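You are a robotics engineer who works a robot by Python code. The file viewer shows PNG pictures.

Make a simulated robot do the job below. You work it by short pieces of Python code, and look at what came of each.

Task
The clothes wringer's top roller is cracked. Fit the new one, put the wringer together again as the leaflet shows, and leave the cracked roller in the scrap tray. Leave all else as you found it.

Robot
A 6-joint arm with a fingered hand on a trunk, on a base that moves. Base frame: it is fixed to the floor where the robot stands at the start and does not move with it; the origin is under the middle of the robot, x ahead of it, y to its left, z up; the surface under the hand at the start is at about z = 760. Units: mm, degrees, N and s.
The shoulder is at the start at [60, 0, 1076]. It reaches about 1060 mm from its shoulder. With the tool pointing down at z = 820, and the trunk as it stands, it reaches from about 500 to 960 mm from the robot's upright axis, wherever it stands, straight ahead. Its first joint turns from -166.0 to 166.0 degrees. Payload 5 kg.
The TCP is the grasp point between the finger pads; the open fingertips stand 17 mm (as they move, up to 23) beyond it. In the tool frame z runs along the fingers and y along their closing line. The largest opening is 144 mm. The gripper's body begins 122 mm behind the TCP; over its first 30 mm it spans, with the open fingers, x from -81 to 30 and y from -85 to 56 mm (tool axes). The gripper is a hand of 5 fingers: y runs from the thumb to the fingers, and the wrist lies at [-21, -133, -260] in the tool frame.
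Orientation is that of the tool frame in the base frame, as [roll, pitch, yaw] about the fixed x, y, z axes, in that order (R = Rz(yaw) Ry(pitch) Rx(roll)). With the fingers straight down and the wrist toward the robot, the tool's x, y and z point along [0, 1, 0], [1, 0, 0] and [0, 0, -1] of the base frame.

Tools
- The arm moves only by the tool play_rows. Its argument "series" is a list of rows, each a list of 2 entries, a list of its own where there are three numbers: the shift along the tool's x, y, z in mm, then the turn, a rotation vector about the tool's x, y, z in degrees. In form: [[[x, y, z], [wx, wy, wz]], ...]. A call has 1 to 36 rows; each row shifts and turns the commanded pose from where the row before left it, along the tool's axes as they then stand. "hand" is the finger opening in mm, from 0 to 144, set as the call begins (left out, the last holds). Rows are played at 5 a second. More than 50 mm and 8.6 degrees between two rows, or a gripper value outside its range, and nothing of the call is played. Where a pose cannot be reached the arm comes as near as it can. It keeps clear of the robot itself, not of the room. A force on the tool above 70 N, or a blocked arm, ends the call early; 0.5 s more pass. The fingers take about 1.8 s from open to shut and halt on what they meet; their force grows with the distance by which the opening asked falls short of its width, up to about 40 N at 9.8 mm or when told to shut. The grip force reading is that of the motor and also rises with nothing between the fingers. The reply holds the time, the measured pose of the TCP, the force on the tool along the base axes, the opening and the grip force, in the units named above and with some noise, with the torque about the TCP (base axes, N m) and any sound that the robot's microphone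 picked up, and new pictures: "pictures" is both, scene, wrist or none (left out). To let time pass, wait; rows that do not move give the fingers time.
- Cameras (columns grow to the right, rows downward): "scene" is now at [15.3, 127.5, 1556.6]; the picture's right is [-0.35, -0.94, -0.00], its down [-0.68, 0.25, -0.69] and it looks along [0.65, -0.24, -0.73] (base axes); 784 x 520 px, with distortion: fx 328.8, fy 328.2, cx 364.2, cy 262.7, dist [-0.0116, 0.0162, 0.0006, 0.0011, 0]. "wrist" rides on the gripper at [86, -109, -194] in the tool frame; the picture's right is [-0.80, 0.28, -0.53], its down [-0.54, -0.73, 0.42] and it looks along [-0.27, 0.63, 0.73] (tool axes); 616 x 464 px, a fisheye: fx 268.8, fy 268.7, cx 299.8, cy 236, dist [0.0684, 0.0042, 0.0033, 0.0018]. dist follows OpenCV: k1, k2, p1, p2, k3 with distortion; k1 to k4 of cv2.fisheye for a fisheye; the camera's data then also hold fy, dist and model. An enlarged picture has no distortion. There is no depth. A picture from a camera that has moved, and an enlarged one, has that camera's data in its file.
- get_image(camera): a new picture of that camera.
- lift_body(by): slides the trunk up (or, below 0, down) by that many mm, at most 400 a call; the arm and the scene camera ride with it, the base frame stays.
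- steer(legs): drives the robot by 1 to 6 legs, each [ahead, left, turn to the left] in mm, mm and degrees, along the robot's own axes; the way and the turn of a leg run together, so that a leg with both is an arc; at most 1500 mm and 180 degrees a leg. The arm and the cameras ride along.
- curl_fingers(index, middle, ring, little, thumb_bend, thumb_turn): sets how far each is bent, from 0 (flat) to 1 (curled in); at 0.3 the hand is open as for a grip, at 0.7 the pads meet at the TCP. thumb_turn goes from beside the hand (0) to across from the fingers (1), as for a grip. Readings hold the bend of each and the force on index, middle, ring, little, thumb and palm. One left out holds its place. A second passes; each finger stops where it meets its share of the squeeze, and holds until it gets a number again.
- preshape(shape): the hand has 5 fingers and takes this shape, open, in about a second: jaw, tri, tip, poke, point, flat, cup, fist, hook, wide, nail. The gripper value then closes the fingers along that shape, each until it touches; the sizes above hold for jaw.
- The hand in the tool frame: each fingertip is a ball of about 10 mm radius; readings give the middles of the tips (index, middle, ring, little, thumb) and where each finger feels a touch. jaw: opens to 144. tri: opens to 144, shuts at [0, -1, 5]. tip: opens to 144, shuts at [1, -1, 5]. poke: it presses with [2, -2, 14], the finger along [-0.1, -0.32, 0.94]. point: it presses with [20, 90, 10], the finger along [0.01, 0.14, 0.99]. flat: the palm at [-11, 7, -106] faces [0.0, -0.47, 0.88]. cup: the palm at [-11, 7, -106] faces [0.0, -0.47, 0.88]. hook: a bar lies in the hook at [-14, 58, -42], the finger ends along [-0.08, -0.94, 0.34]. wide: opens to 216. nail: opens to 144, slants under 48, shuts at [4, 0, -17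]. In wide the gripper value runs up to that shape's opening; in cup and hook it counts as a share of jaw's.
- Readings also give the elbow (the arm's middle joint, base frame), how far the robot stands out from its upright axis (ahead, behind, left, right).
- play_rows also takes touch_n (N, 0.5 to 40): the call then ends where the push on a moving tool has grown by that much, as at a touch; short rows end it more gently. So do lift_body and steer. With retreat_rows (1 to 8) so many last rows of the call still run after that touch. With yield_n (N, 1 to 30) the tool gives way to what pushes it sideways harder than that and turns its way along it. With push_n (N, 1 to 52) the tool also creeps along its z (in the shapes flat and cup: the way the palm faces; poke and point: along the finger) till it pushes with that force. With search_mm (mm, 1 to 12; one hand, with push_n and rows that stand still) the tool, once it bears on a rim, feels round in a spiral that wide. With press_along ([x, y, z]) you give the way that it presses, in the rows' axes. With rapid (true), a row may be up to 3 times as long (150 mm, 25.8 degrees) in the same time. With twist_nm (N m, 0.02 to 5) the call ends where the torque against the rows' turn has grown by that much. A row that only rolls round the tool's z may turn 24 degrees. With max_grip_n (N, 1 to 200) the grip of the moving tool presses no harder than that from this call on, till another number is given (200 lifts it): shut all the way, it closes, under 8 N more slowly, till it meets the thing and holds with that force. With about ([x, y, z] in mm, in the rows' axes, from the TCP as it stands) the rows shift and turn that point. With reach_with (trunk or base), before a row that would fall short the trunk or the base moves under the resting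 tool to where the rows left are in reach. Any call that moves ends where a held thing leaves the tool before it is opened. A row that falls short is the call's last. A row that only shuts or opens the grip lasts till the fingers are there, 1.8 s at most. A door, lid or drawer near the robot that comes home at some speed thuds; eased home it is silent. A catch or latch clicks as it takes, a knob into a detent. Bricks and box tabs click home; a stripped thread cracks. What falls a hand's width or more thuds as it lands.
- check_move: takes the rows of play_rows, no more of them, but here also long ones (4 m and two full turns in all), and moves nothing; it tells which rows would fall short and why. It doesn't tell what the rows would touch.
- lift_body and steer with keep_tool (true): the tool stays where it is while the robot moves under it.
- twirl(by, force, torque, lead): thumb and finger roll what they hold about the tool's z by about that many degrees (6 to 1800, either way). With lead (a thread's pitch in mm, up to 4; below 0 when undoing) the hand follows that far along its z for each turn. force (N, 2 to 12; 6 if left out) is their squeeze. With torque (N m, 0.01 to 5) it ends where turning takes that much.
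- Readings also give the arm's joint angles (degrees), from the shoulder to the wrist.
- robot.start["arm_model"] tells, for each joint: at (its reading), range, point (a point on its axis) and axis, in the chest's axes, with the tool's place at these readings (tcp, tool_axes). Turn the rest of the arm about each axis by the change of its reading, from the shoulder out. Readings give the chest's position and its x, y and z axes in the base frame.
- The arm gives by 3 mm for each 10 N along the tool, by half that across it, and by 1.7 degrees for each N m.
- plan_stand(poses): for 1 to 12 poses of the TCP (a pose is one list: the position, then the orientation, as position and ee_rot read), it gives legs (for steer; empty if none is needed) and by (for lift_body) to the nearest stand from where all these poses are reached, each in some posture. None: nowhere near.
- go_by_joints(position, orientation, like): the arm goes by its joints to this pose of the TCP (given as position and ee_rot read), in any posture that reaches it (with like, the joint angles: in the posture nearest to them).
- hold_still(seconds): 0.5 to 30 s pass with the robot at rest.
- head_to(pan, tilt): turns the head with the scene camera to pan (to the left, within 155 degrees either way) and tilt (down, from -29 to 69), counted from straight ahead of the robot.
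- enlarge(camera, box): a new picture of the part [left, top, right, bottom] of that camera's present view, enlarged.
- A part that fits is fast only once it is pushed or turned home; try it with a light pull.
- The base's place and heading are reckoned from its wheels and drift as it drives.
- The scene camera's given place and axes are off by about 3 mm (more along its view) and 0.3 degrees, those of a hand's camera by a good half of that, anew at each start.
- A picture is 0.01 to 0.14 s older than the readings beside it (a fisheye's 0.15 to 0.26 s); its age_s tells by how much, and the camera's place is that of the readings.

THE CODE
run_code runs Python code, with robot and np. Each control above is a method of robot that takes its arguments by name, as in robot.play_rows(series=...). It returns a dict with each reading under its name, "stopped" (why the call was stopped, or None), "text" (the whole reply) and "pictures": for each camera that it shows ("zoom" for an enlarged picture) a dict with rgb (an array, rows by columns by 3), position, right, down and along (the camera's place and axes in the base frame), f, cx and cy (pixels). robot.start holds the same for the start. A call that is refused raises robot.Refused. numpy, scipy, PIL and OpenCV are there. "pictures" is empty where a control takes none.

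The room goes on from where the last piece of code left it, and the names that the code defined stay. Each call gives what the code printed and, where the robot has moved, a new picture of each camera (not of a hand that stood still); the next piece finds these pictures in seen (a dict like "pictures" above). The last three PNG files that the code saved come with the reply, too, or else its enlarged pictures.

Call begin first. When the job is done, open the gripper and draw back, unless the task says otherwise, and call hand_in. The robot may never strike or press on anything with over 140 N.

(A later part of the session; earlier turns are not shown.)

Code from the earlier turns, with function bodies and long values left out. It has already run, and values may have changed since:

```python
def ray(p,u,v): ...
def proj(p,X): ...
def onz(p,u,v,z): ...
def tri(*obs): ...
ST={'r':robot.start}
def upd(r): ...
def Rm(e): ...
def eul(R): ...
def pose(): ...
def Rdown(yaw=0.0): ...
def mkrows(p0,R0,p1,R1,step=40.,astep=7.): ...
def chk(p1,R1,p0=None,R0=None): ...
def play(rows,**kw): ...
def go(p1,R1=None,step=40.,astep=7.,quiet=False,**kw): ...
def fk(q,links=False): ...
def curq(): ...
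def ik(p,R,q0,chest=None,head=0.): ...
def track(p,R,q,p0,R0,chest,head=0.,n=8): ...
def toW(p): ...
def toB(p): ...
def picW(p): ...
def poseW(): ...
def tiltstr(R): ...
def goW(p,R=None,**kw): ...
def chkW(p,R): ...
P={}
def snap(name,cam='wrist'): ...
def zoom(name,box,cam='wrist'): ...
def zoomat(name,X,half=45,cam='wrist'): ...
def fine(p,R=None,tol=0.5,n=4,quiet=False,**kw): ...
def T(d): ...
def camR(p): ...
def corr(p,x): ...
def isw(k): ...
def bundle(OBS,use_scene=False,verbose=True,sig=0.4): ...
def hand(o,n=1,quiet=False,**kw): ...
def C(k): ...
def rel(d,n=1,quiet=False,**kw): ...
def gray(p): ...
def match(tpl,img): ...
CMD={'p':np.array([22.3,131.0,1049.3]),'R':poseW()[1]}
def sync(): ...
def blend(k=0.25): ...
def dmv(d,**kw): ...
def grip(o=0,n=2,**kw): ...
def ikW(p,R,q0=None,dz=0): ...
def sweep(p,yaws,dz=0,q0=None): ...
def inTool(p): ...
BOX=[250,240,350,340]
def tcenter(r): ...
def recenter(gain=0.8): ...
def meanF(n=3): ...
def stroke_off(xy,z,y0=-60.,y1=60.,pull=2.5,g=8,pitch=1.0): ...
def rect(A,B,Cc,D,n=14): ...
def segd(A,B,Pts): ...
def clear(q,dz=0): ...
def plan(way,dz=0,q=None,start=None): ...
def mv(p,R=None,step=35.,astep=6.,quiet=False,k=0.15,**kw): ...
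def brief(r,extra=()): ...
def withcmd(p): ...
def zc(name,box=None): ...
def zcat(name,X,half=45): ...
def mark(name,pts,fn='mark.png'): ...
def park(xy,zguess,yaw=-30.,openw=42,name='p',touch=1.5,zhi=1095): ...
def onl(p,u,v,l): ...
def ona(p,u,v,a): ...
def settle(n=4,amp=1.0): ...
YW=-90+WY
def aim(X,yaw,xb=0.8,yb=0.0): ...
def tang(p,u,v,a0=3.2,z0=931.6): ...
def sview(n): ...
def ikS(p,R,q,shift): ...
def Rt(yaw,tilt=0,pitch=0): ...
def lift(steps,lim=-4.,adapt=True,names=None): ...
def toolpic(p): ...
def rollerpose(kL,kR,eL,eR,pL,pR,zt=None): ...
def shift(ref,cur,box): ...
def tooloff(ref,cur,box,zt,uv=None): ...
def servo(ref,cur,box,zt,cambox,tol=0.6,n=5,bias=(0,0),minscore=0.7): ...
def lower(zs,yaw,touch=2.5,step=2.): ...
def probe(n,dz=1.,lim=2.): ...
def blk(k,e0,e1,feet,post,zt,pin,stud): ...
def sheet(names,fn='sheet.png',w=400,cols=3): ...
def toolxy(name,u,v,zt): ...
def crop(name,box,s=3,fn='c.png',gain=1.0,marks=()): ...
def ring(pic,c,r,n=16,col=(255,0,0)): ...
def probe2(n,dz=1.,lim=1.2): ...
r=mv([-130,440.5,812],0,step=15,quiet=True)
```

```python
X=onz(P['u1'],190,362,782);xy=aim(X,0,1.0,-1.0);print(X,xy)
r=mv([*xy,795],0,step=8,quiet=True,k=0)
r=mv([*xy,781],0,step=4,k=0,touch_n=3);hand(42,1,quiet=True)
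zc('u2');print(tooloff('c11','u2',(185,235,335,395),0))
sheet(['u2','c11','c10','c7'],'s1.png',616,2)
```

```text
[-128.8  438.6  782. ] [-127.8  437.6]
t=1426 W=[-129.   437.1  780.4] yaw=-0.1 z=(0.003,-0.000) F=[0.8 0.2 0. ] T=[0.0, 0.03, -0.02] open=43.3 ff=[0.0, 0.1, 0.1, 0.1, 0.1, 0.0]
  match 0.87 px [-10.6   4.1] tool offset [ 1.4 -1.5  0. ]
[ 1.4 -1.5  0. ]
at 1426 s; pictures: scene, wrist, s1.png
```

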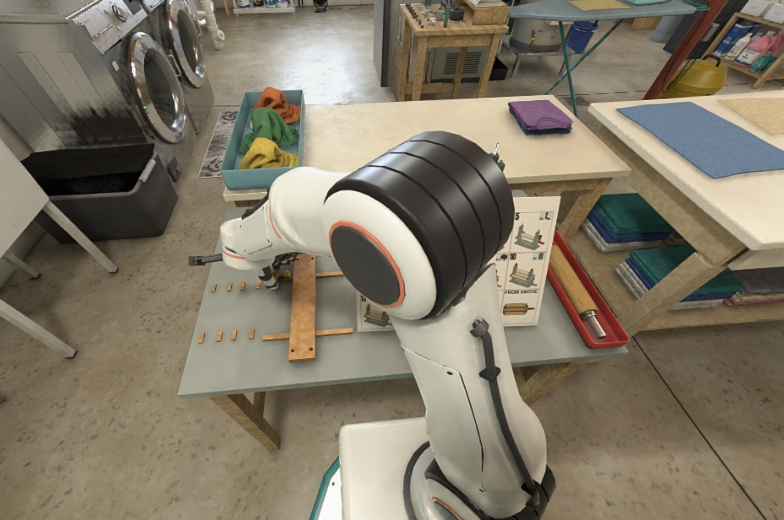

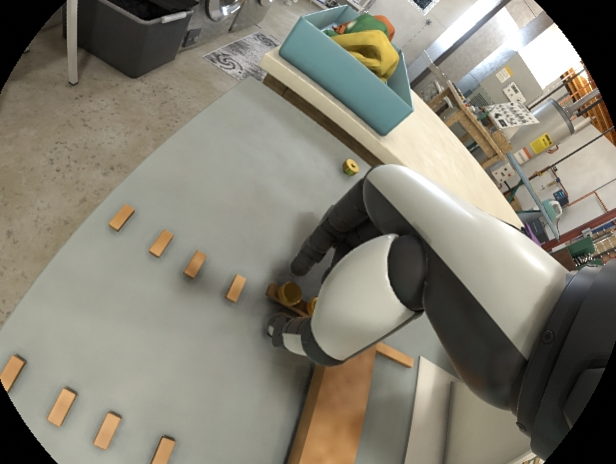

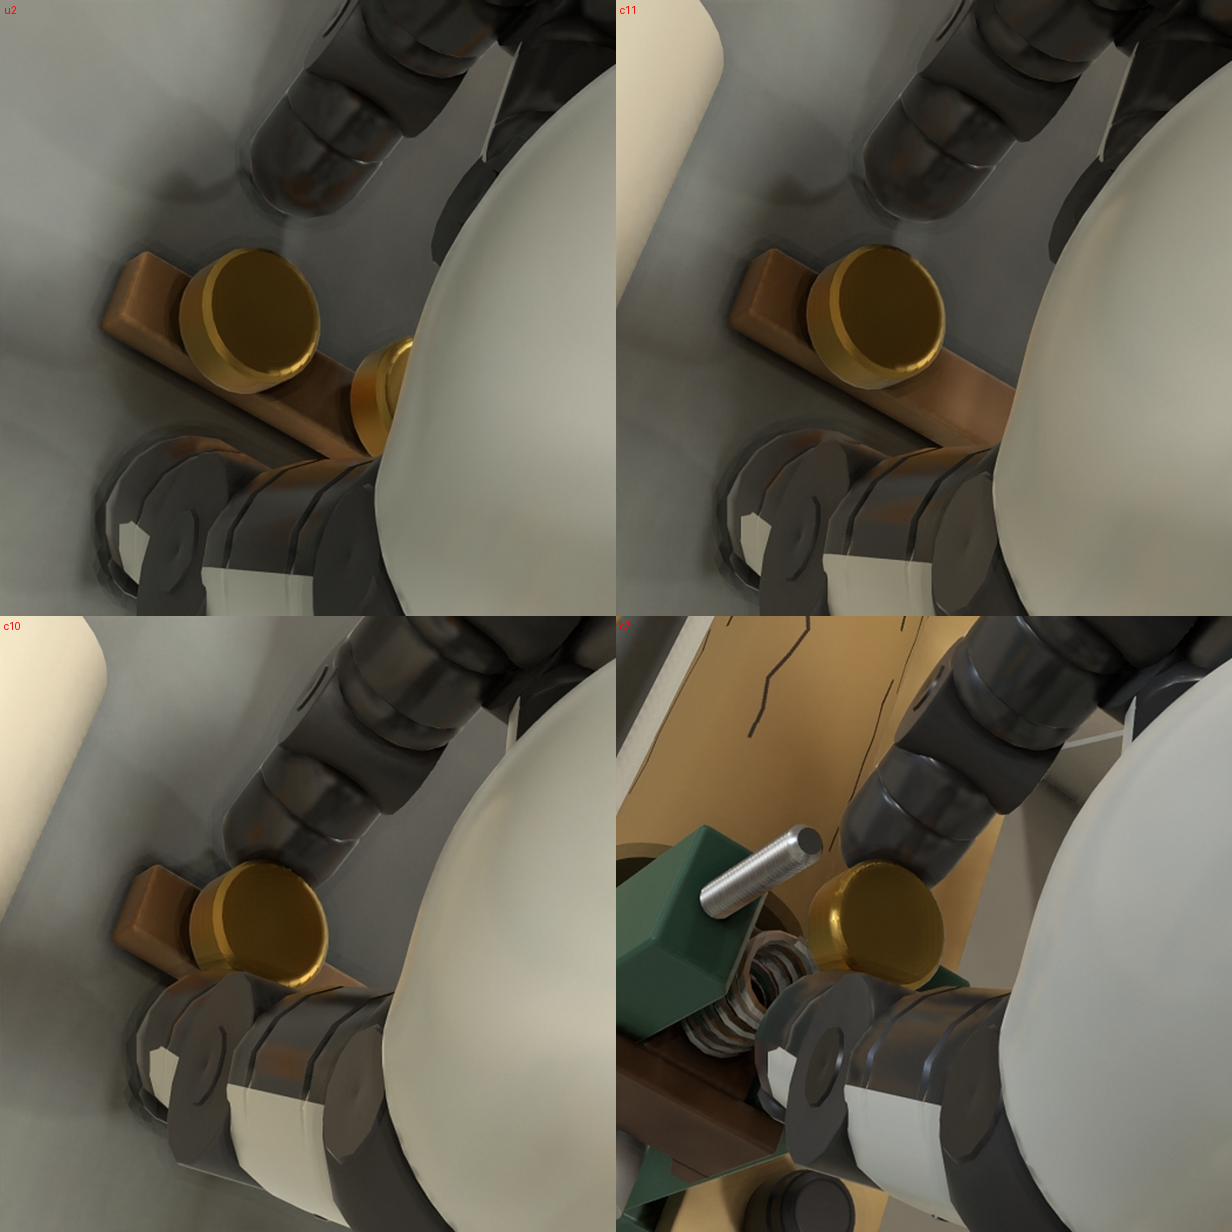

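```python
print(servo('c11','u2',(185,235,335,395),0,BOX,tol=0.6,n=4))
r=grip(0,2,max_grip_n=5)
zc('u3')
lift([2,4,8],adapt=False)
zc('u4');print(shift('c10','u4',(185,235,335,360)));sheet(['u3','u4'],'s1.png',616,2)
```

```text
match 0.87 px [-10.6   4.1] tool offset [ 1.4 -1.5  0. ]
  match 0.87 px [-10.5   4. ] tool offset [ 1.4 -1.5  0. ]
  match 0.93 px [ 2.8 -0.1] tool offset [-0.4  0.3  0. ]
True
t=1429 W=[-130.5  439.   781.5] yaw=-0.1 z=(0.003,-0.000) F=[-0.6 -0.6  0.8] T=[0.0, 0.0, -0.02] open=15.4 ff=[4.1, 0.0, 0.0, 0.1, 4.4, 0.1] | mean force: [0.03, 0.08, 0.43] | touch: [[0.1, 7.2, 5.5], None, None, None, [0.8, -13.1, 3.0]]
   tips [1.6, 14.3, 6.0] [0.1, -21.8, 4.1]
[-130.3  440.   783. ] [-131.1  438.8  783.1] [-0.3 -0.  -0.2] [-0.03, 0.0, 0.02] 14.8 [4.2, 0.0, 0.0, 0.0, 4.3, 0.1] [[0.2, 7.9, 6.3], None, None, None, [0.8, -13.0, 4.3]]
[-130.3  440.   787. ] [-132.2  438.8  786. ] [0.1 0.1 0.2] [0.02, 0.01, 0.01] 14.8 [4.2, 0.0, 0.0, 0.0, 4.4, 0.0] [[-0.3, 8.6, 6.3], None, None, None, [2.1, -12.6, 3.7]]
[-130.3  440.   795. ] [-132.3  439.6  795.3] [-0.2  0.3 -0.3] [0.02, -0.03, 0.0] 14.8 [4.2, 0.0, 0.0, 0.0, 4.3, 0.0] [[0.3, 8.1, 5.8], None, None, None, [1.3, -12.8, 3.0]]
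(array([-1.8, 16.1]), 0.7377352118492126)
at 1433 s; pictures: scene, wrist, s1.png
```

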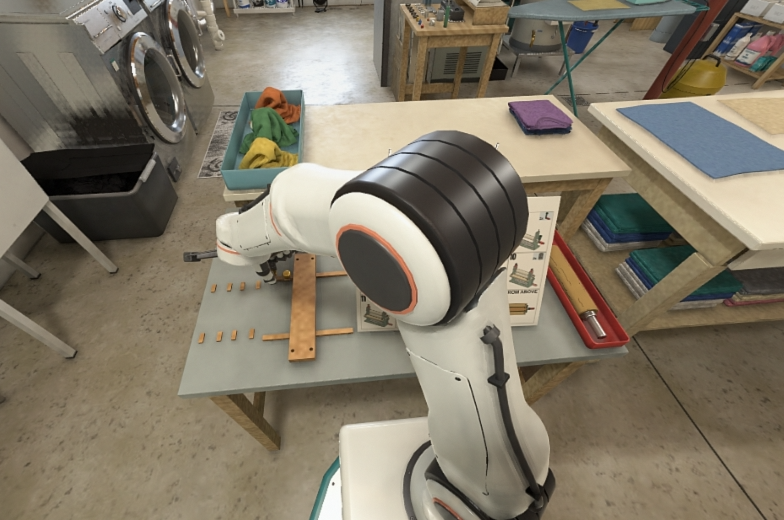

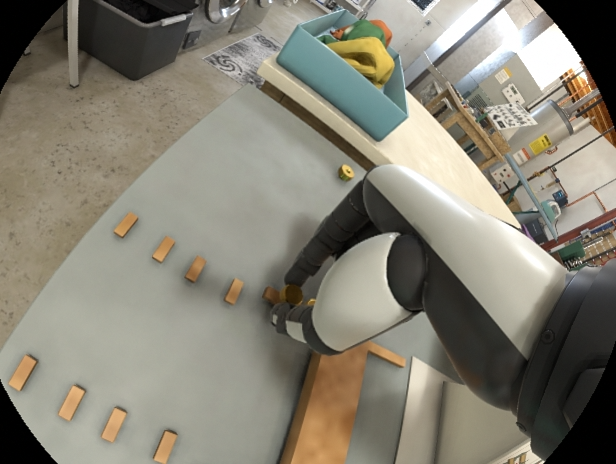

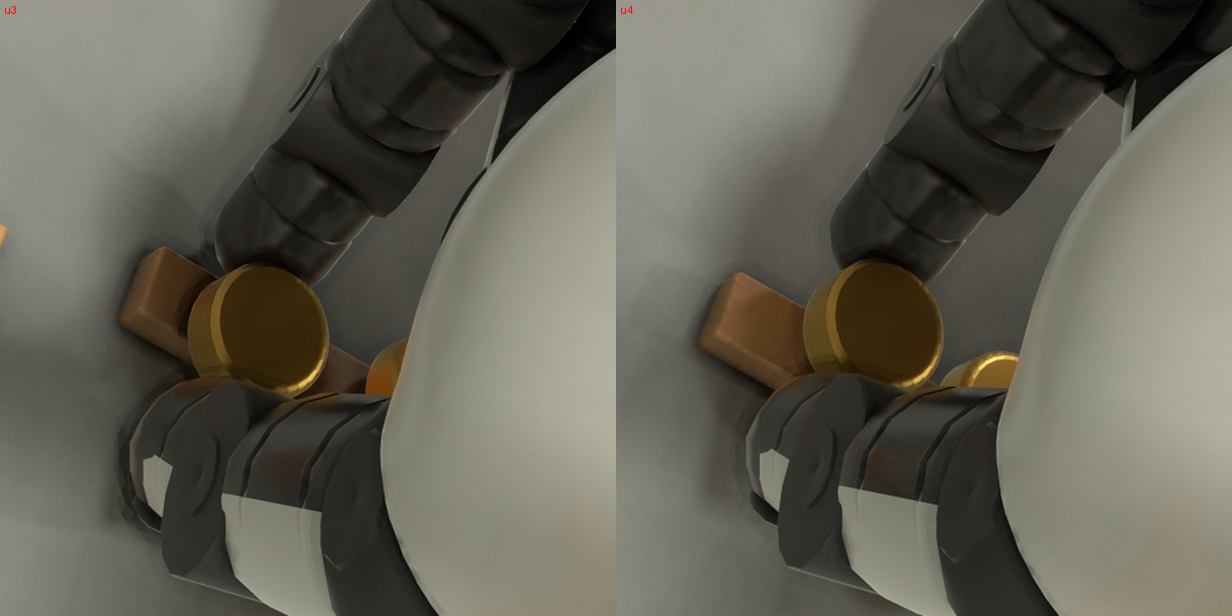

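```python
r=mv([-130,440,860],0,step=20,quiet=True)
r=mv([-130,440,1000],0,quiet=True)
r=mv([-20,330,1080],0,quiet=True)
r=mv([10,300,1082],-30,quiet=True)
r=mv([3.3,130,1080],YW)
r=mv([3.3,130,1045],YW,step=15,quiet=True);settle()
print(ST['r'].get('touch'))
zc('u5');zc('u6',[215,265,315,365])
sheet(['u5','u6'],'s1.png',616,2)
```

```text
t=1442 W=[   4.5  129.9 1079.7] yaw=-89.5 z=(0.003,0.002) F=[0.2 1.1 0.4] T=[-0.02, -0.04, -0.01] open=14.8 ff=[4.1, 0.0, 0.0, 0.0, 4.0, 0.0] | touch: [[0.0, 7.6, 6.1], None, None, None, [0.7, -11.8, 3.7]]
  settle [ 1.2 -0.8  0.1] [-0.0, -0.02, -0.06]
[[-1.0, 8.5, 6.2], None, None, None, [0.6, -11.3, 4.3]]
at 1446 s; pictures: scene, wrist, s1.png
```

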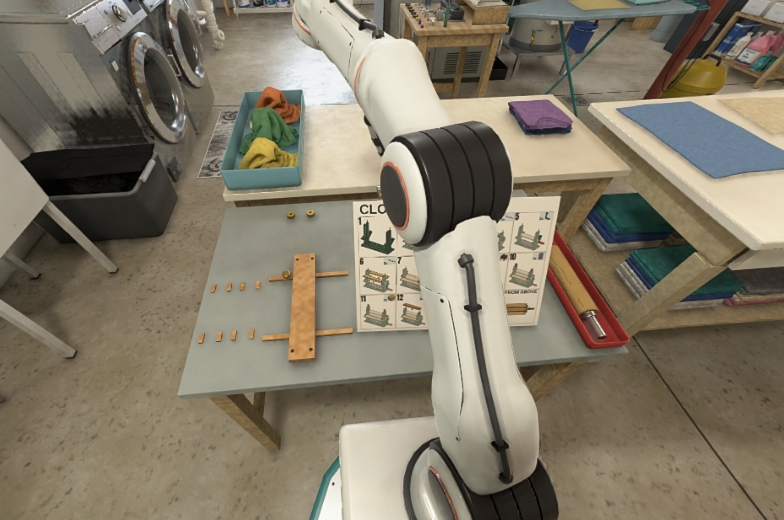

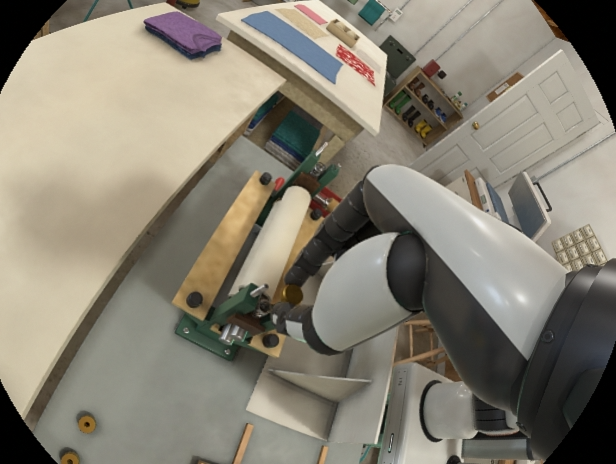

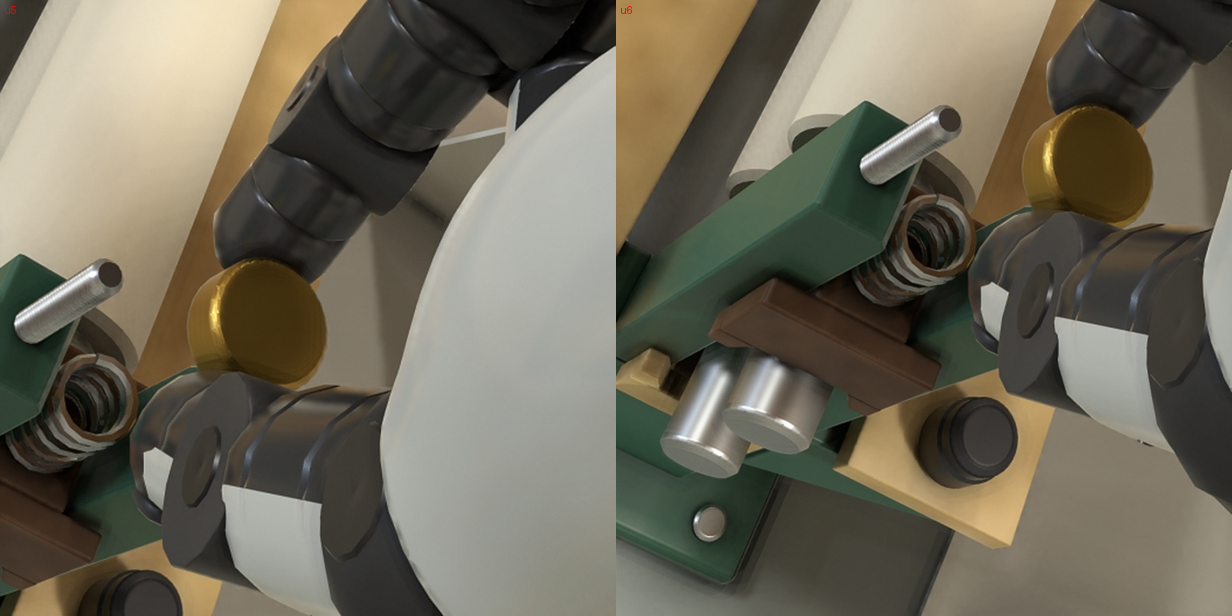

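```python
spr=onz(P['u6'],322,235,990.5);stud=onz(P['u6'],334,122,1030.5)
print(spr,stud,onz(P['u5'],111,274,1030.5))
top=toolxy('u5',269,321,-1.0);print(top)
mk=ring(P['u6'],spr,7.9,col=(0,255,255))+ring(P['u6'],spr-[0,0,23],7.9,col=(255,255,0))
t6=toolpic(P['u6']);mk+=ring(t6,top,9)+ring(t6,top+[0,0,1],10,col=(0,0,255))+ring(t6,top+[0,0,9],10,col=(0,255,0))
crop('u6',(230,80,550,320),3,'c.png',1.3,mk)
```

```text
[  5.3 131.4 990.5] [  24.2  131.3 1030.5] [  24.2  130.9 1030.5]
[ 0.5 -2.3 -1. ]
at 1446 s; pictures: c.png
```

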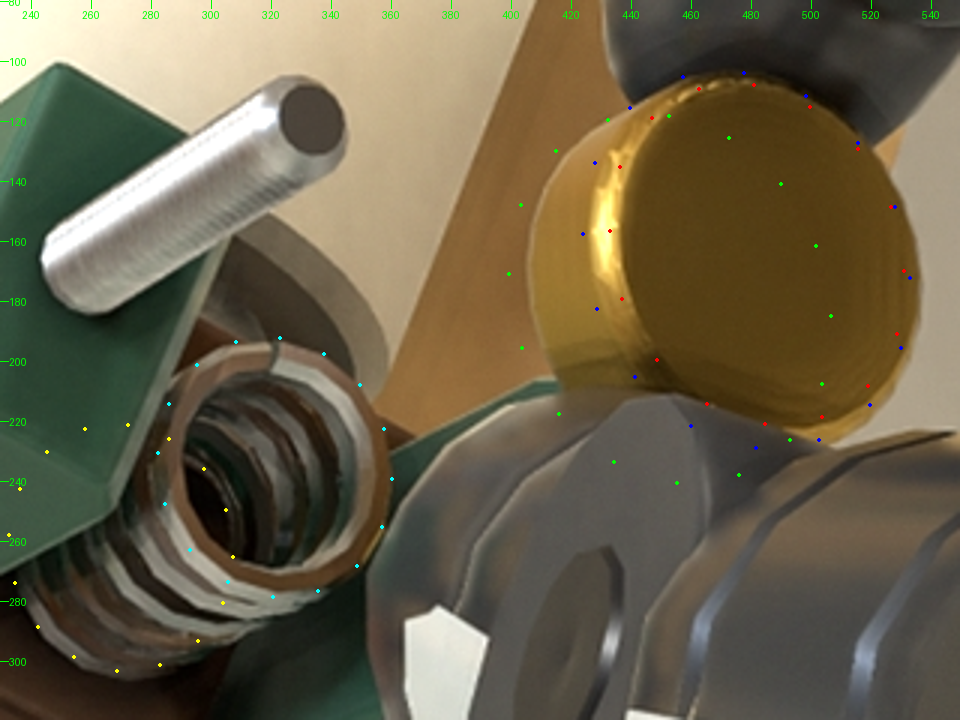

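```python
xy=np.array([5.0,131.5])-(Rdown(YW)@[0.2,-1.9,0])[:2];print(xy)
r=mv([*xy,1020],YW,step=8,quiet=True,k=0);hand(0,1,quiet=True)
zc('u7a')
lower([1013,1008],YW,step=2)
zc('u7');d,s=shift('s7','u7',(225,165,285,215));print(d,s)
print(onz(P['u7'],266+d[0],186+d[1],1030.5),shift('u5','u7',(215,255,330,360)))
sheet(['u7a','u7'],'s1.png',616,2)
```

```text
[  4.8 129.6]
[   4.8  129.6 1013. ] [   2.5  130.  1012.3] [-0.   0.1 -0.5] [0.01, -0.02, 0.01] 14.8 [4.1, 0.0, 0.0, 0.1, 4.1, 0.0] 
[   4.8  129.6 1008. ] [   3.   130.1 1008. ] [ 0.1 -0.1 -0.2] [0.02, -0.02, -0.02] 14.8 [4.1, 0.0, 0.1, 0.1, 4.1, 0.0] 
[-25.7  12.3] 0.9621102213859558
[  24.7  130.4 1030.5] (array([-0.6, -0. ]), 0.8492559790611267)
at 1451 s; pictures: scene, wrist, s1.png
```

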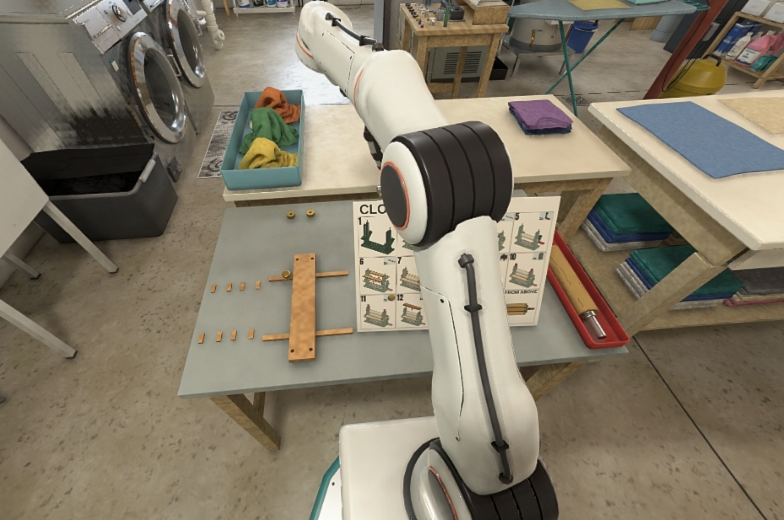

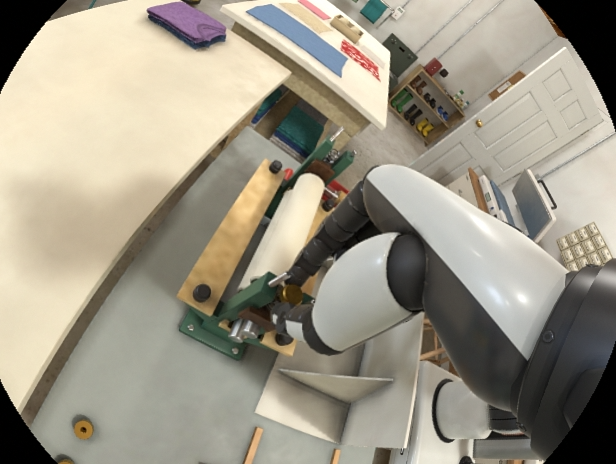

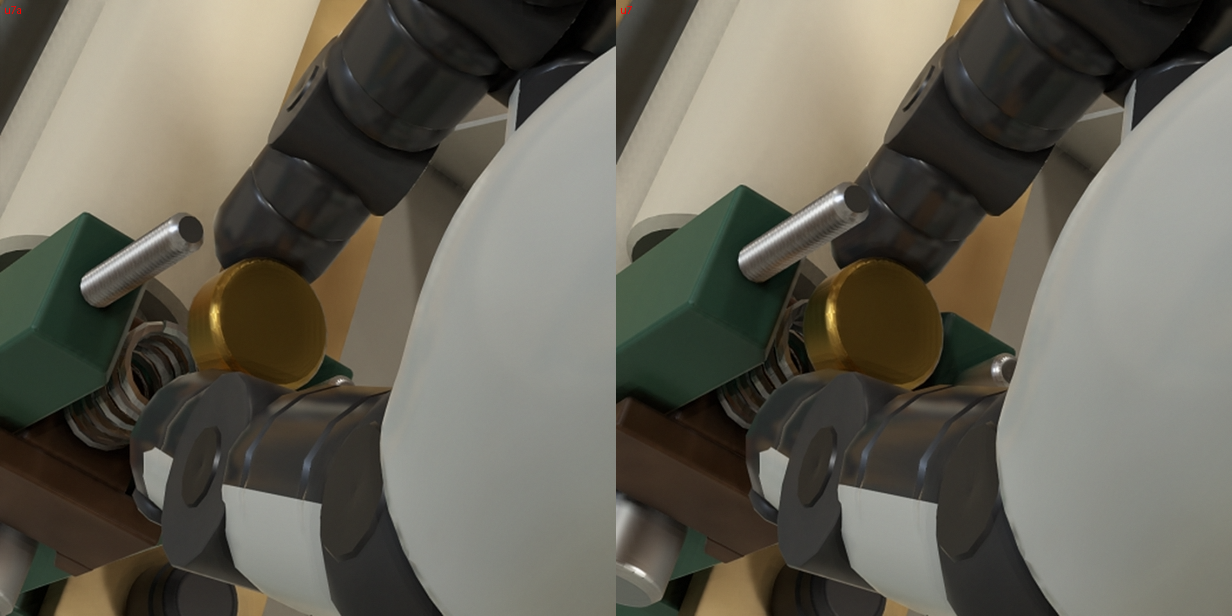

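```python
dmv([0.6,-0.5,0],k=0,quiet=True)
ok=probe2(11,lim=1.2)
zc('u9');print(shift('u5','u9',(215,255,330,360)));sheet(['u9','c6'],'s1.png',616,2)
```

```text
[   5.4  129.1 1007. ] [   2.8  129.9 1007.2] [-0.2 -0.1 -0.4] 14.8 4.0 4.1 [ 0.1 -1.7  5.4]
[   5.4  129.1 1006. ] [   5.   130.2 1005.8] [ 0.   0.  -0.2] 14.8 4.0 4.1 [ 0.5 -1.7  5.2]
[   5.4  129.1 1005. ] [   3.9  128.8 1004.6] [ 0.1  0.  -0.2] 14.8 4.0 4.0 [ 0.5 -1.5  5.2]
[   5.4  129.1 1004. ] [   4.1  130.  1003.6] [-0.3 -0.2 -0.3] 14.8 3.9 4.2 [ 0.1 -2.1  5.2]
[   5.4  129.1 1003. ] [   4.3  130.  1002.5] [ 0.2 -0.3 -0.2] 14.8 4.0 4.1 [ 0.9 -1.8  5.2]
[   5.4  129.1 1002. ] [   4.3  130.  1002.5] [-0.5  0.1 -0.2] 14.8 4.0 4.0 [ 0.  -2.2  4.8]
[   5.4  129.1 1001. ] [   3.5  129.6 1001.4] [-0.6 -0.2 -0.6] 14.8 4.1 4.1 [-0.1 -1.8  5.2]
[   5.4  129.1 1000. ] [  3.4 130.4 998.5] [ 0.   0.3 -0.4] 14.8 4.2 4.1 [ 1.  -2.   4.5]
[  5.4 129.1 999. ] [  3.4 130.4 998.5] [-0.1  0.2 -0.5] 14.8 4.0 4.0 [ 0.2 -2.3  4.9]
[  5.4 129.1 998. ] [  4.6 128.4 998. ] [-0.4 -0.1 -0.3] 14.8 4.2 4.1 [ 0.5 -2.1  4.8]
[  5.4 129.1 997. ] [  1.6 129.3 997.4] [0.5 0.5 1.7] 14.8 4.0 4.5 [ 0.4 -2.1  5. ]
(array([ 0.9, -0.1]), 0.6119000315666199)
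at 1464 s; pictures: scene, wrist, s1.png
```

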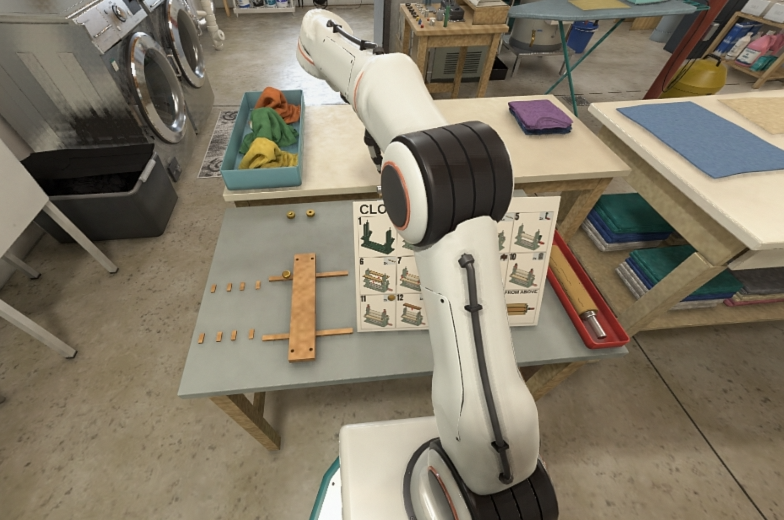

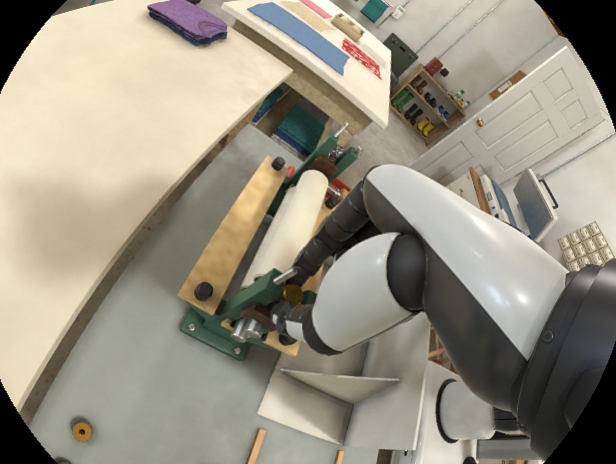

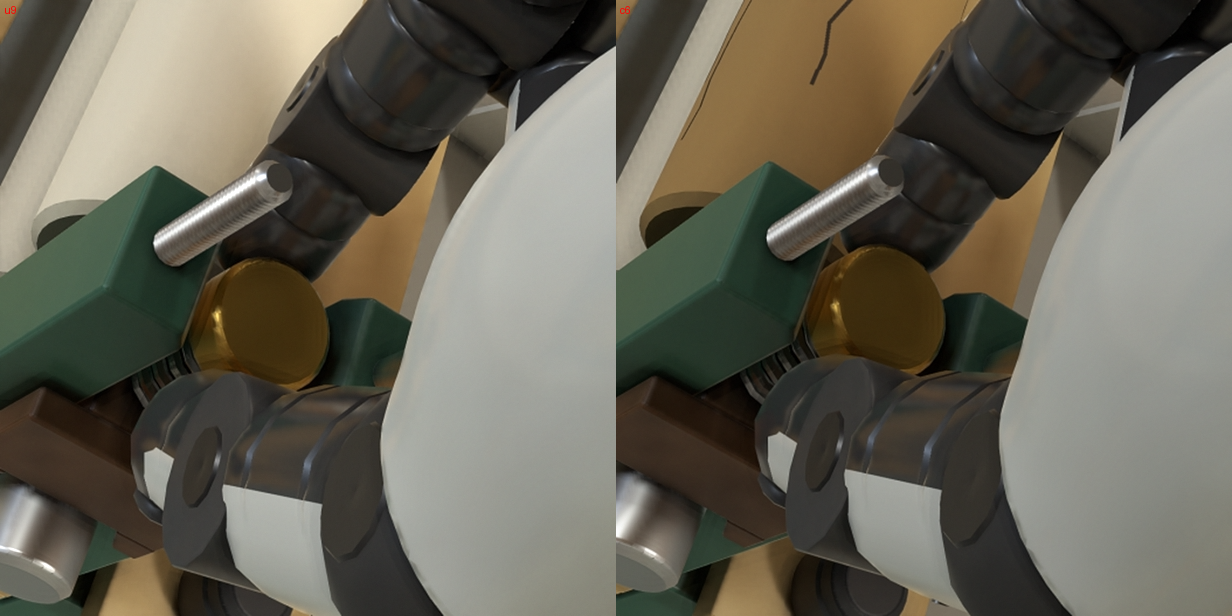

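```python
dmv([0,0,0.4],k=0,quiet=True)
hand(26,2);hand(40,2)
zc('u10')
r=mv([*CMD['p'][:2],1015],step=5,quiet=True,k=0,touch_n=4);print(r['stopped'])
r=mv([*CMD['p'][:2],1045],step=12,quiet=True,k=0)
zc('u11',[215,265,315,365])
sheet(['u10','u11']+[n for n in('c4','c5') if n in P],'s1.png',616,2)
```

```text
t=1466 W=[  4.5 130.  996.3] yaw=-89.5 z=(0.000,-0.000) F=[-0.6  0.6  0.3] T=[0.0, 0.0, -0.04] open=24.4 ff=[0.0, 0.1, 0.0, 0.0, 0.1, 0.0] | mean force: [0.01, 0.11, 0.55] | fingertips: [[1.3, 24.1, 6.1], [-11.8, -4.0, -69.6], [-35.1, -9.0, -80.1], [-52.1, -12.2, -88.1], [0.3, -24.2, 4.4]]
t=1472 W=[  4.5 130.  996.2] yaw=-89.5 z=(0.000,-0.000) F=[0.4 0.5 0.7] T=[-0.0, 0.02, 0.02] open=35.5 ff=[0.1, 0.0, 0.0, 0.0, 0.0, 0.0] | mean force: [0.06, -0.07, -0.06] | fingertips: [[0.3, 28.8, 6.0], [-12.2, -5.3, -66.9], [-35.2, -10.0, -79.0], [-51.3, -11.8, -88.5], [0.1, -31.1, 4.4]]
None
at 1474 s; pictures: scene, wrist, s1.png
```

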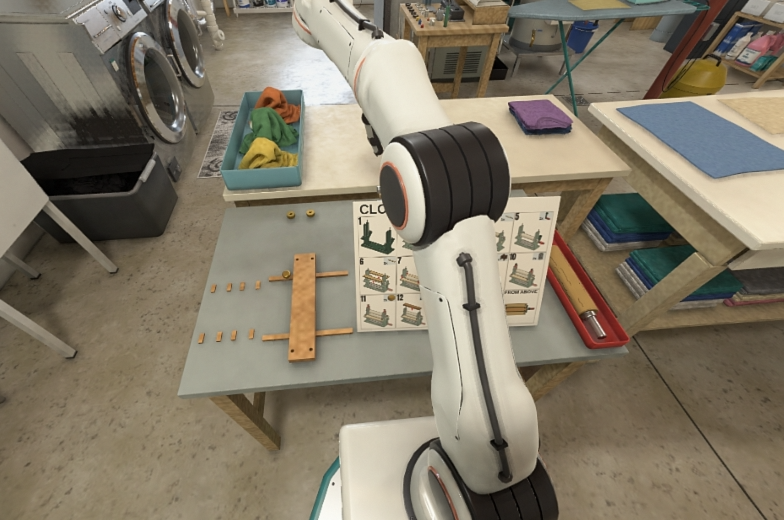

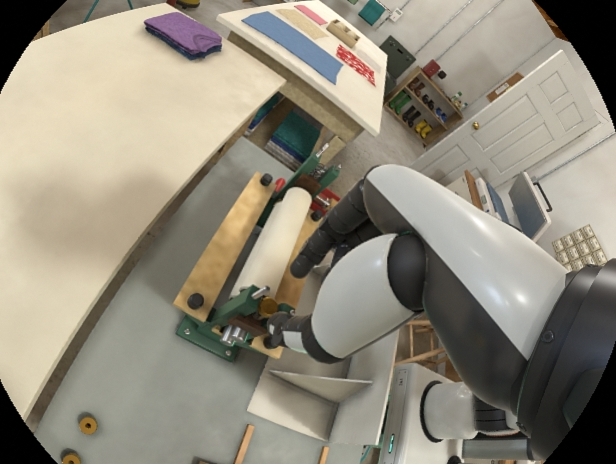

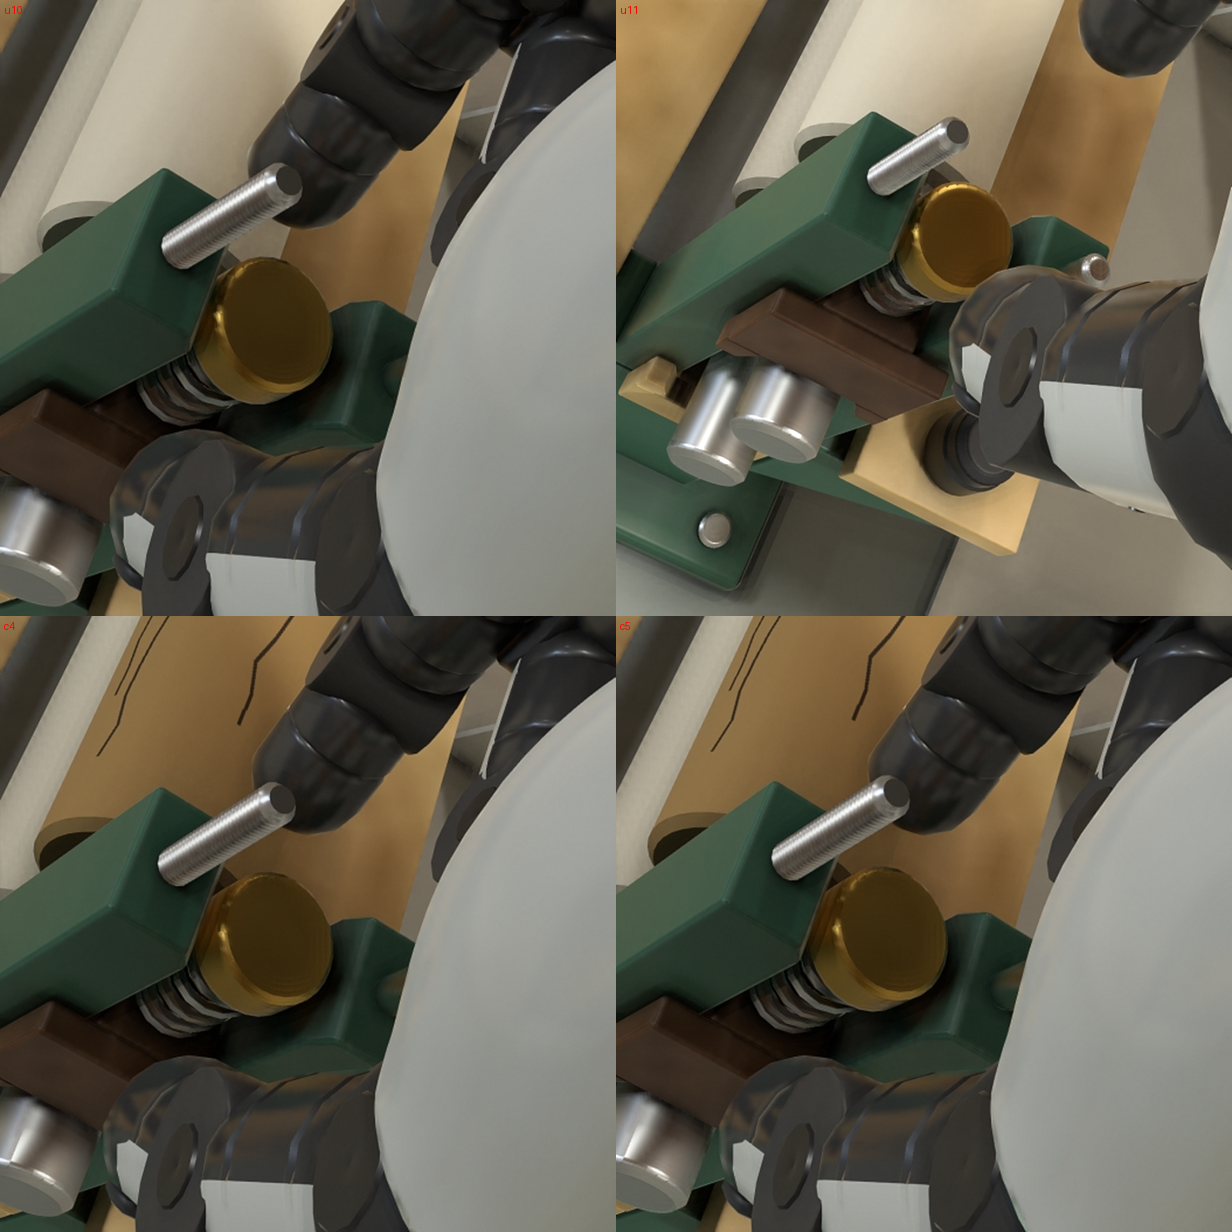

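```python
r=mv([5,129.5,1082],YW,quiet=True)
r=mv([10,300,1082],-30,quiet=True);hand(42,1,quiet=True)
r=mv([-20,330,1078],0,quiet=True)
r=mv([-129,408,1000],0,quiet=True)
r=mv([-129,408,850],0,quiet=True)
r=mv([-129,408,812],0,step=15,quiet=True);settle()
zc('v1');d,s=shift('u1','v1',(110,300,245,435));print(d,s)
X=onz(P['v1'],190+d[0],362+d[1],782);print(X)
sheet(['v1','u1'],'s1.png',616,2)
```

```text
settle [-0.8  0.8 -0.8] [-0.02, 0.05, -0.2]
[ -0.9 -11.5] 0.8229582905769348
[-126.7  407.   782. ]
at 1488 s; pictures: scene, wrist, s1.png
```

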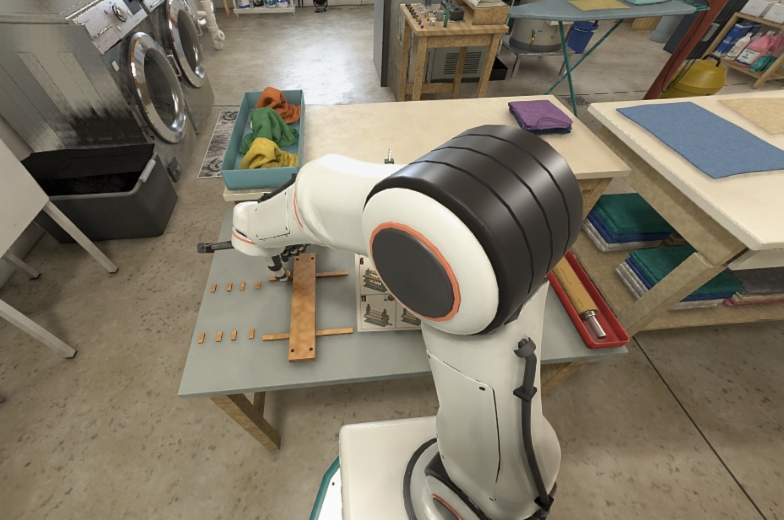

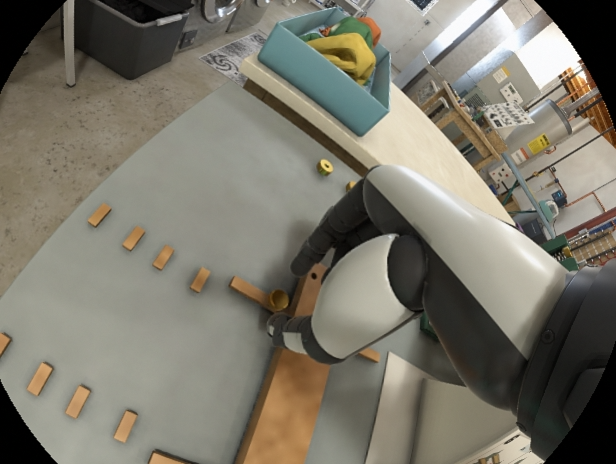

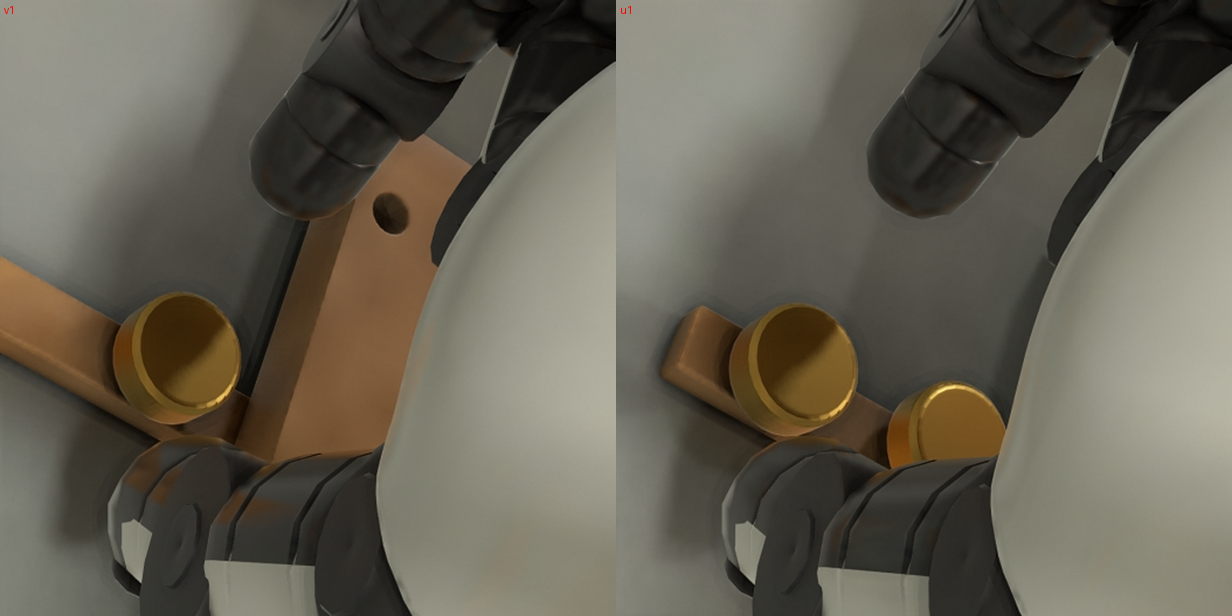

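```python
xy=aim(X,0,0.3,-1.0)
r=mv([*xy,795],0,step=8,quiet=True,k=0)
r=mv([*xy,781],0,step=4,k=0,touch_n=3);hand(42,1,quiet=True)
assert not r['stopped']
ok=servo('c11','v2',(185,235,335,395),0,BOX,tol=0.6,n=4,bias=(-0.1,-1.2));print(ok)
assert ok
r=grip(0,2,max_grip_n=5)
zc('v3')
lift([2,4,8],adapt=False)
zc('v4');sheet(['v2','v3','v4','u4'],'s1.png',616,2)
```

```text
t=1490 W=[-125.5  405.6  782. ] yaw=-0.5 z=(0.002,-0.000) F=[0.5 0.3 0. ] T=[0.0, 0.0, 0.03] open=39.0 ff=[0.1, 0.0, 0.0, 0.1, 0.1, 0.1]
  match 0.72 px [-13.4   8.6] tool offset [ 1.6 -2.3  0. ]
  match 0.74 px [-7.2  8.7] tool offset [ 0.6 -1.8  0. ]
  match 0.75 px [-4.2  9. ] tool offset [ 0.2 -1.6  0. ]
True
t=1493 W=[-126.2  408.9  779.6] yaw=-0.5 z=(0.002,-0.000) F=[ 0.6 -0.3 -0.4] T=[-0.01, -0.03, 0.0] open=15.6 ff=[4.8, 0.0, 0.0, 0.1, 4.5, 0.0] | mean force: [0.06, -0.31, 0.01] | touch: [[-0.1, 9.5, 5.7], None, None, None, [-2.9, -11.4, 4.7]]
   tips [0.8, 17.4, 5.7] [-0.3, -18.3, 4.1]
[-127.2  408.8  783. ] [-127.3  407.8  782.9] [-0.1 -0.1 -0.3] [0.0, -0.02, -0.01] 15.4 [5.2, 0.1, 0.0, 0.0, 5.1, 0.1] [[1.3, 9.3, 5.8], None, None, None, [-0.8, -11.3, 4.3]]
[-127.2  408.8  787. ] [-127.6  408.2  785.6] [-0.1 -0.1 -0.5] [0.01, -0.03, 0.0] 15.5 [5.2, 0.0, 0.0, 0.1, 5.1, 0.0] [[1.3, 9.4, 6.3], None, None, None, [-0.8, -11.3, 3.6]]
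[-127.2  408.8  795. ] [-127.1  408.8  795.1] [-0.2  0.2 -0.3] [-0.03, -0.01, -0.01] 15.5 [5.3, 0.0, 0.0, 0.1, 5.1, 0.1] [[1.6, 9.4, 6.1], None, None, None, [-0.8, -11.3, 3.8]]
at 1497 s; pictures: scene, wrist, s1.png
```

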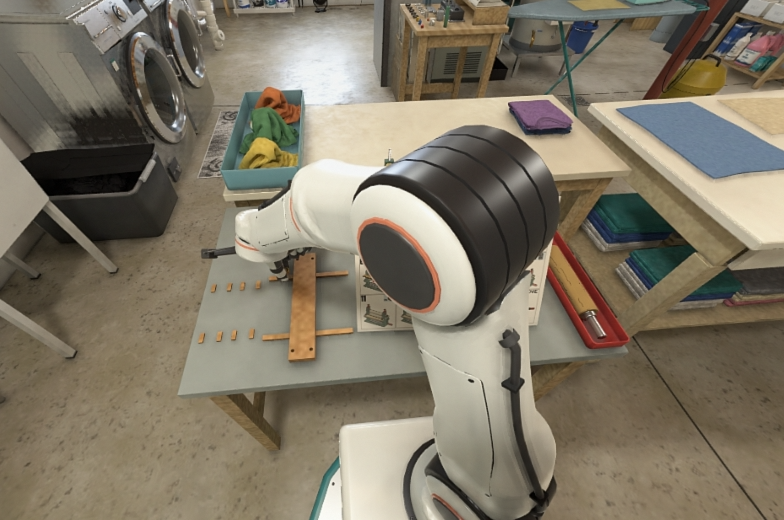

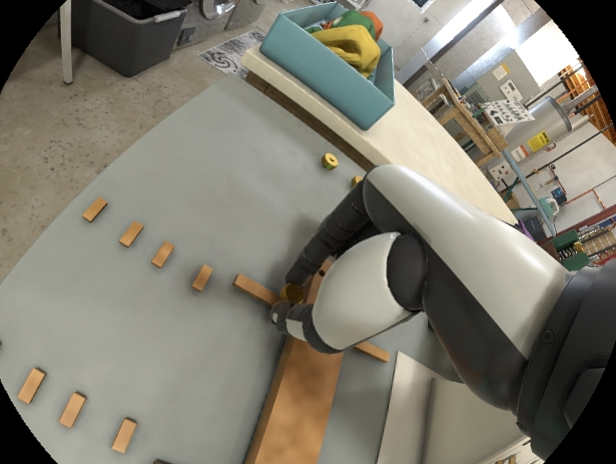

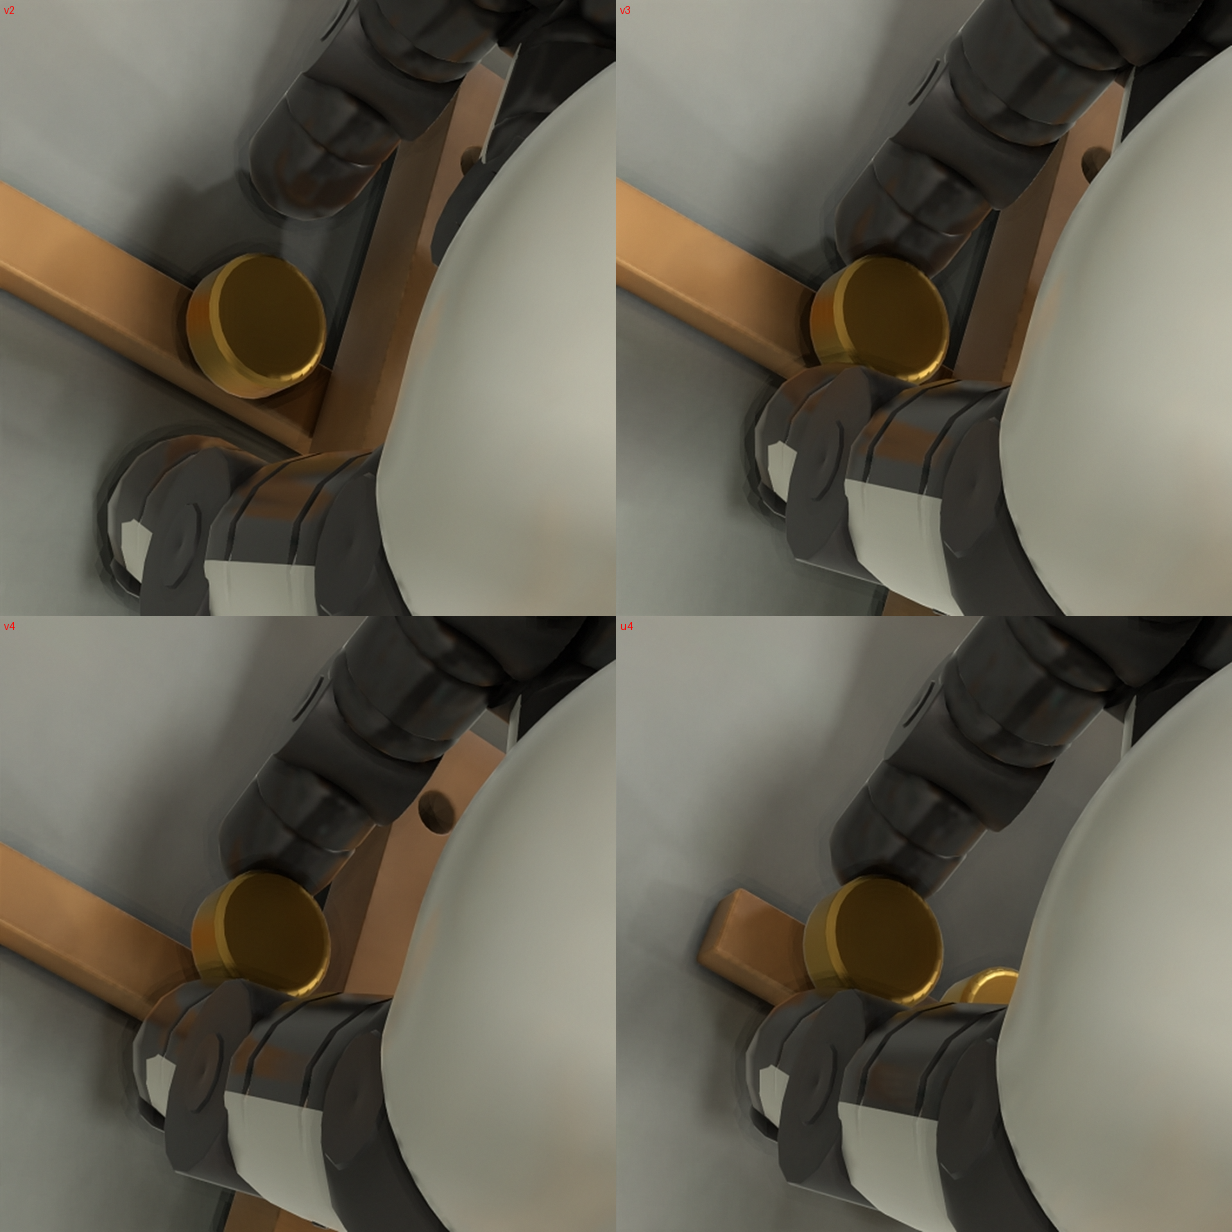

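```python
r=mv([-127.2,408.8,860],0,step=20,quiet=True)
r=mv([-127,409,1000],0,quiet=True)
r=mv([-20,330,1080],0,quiet=True)
r=mv([10,300,1082],-30,quiet=True)
r=mv([3.3,130,1082],YW,quiet=True)
r=mv([5.5,-130.5,1082],YW)
r=mv([5.5,-130.5,1045],YW,step=15,quiet=True);settle()
print(ST['r'].get('touch'))
zc('v5');zc('v6',[215,265,315,365])
dc,s=shift('u5','v5',(185,255,330,360));print('cap',dc,s)
ds,s=shift('u6','v6',(280,190,362,280));print('spring',ds,s)
dt,s=shift('u6','v6',(290,100,350,160));print('stud',dt,s)
spr=onz(P['v6'],321+ds[0],235+ds[1],990.5);stud=onz(P['v6'],334+dt[0],122+dt[1],1030.5);print(spr,stud)
top=toolxy('v5',273+dc[0],321+dc[1],-1.0);print(top)
mk=ring(P['v6'],spr,7.9,col=(0,255,255))+ring(P['v6'],spr-[0,0,23],7.9,col=(255,255,0))
t6=toolpic(P['v6']);mk+=ring(t6,top,9)+ring(t6,top+[0,0,1],10,col=(0,0,255))+ring(t6,top+[0,0,8.3],10,col=(0,255,0))
crop('v6',(230,80,550,320),3,'c.png',1.3,mk)
```

```text
t=1510 W=[   1.4 -129.6 1080. ] yaw=-89.7 z=(0.002,0.000) F=[ 0.5 -0.2 -1.3] T=[-0.03, -0.03, -0.03] open=13.8 ff=[4.6, 0.0, 0.0, 0.1, 4.6, 0.1] | touch: [[0.7, 8.1, 5.7], None, None, None, [-1.1, -11.8, 4.7]]
  settle [ 0.7 -1.1  0.7] [0.02, 0.0, 0.07]
[[1.1, 9.5, 6.3], None, None, None, [-0.8, -11.0, 4.3]]
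cap [ 2.2 -3.7] 0.8595789670944214
spring [2.6 3.2] 0.7926144599914551
stud [-117.9   89. ] 0.6602373123168945
[   6.7 -128.8  990.5] [  37.4 -106.7 1030.5]
[-0.2 -1.2 -1. ]
at 1513 s; pictures: scene, wrist, c.png
```

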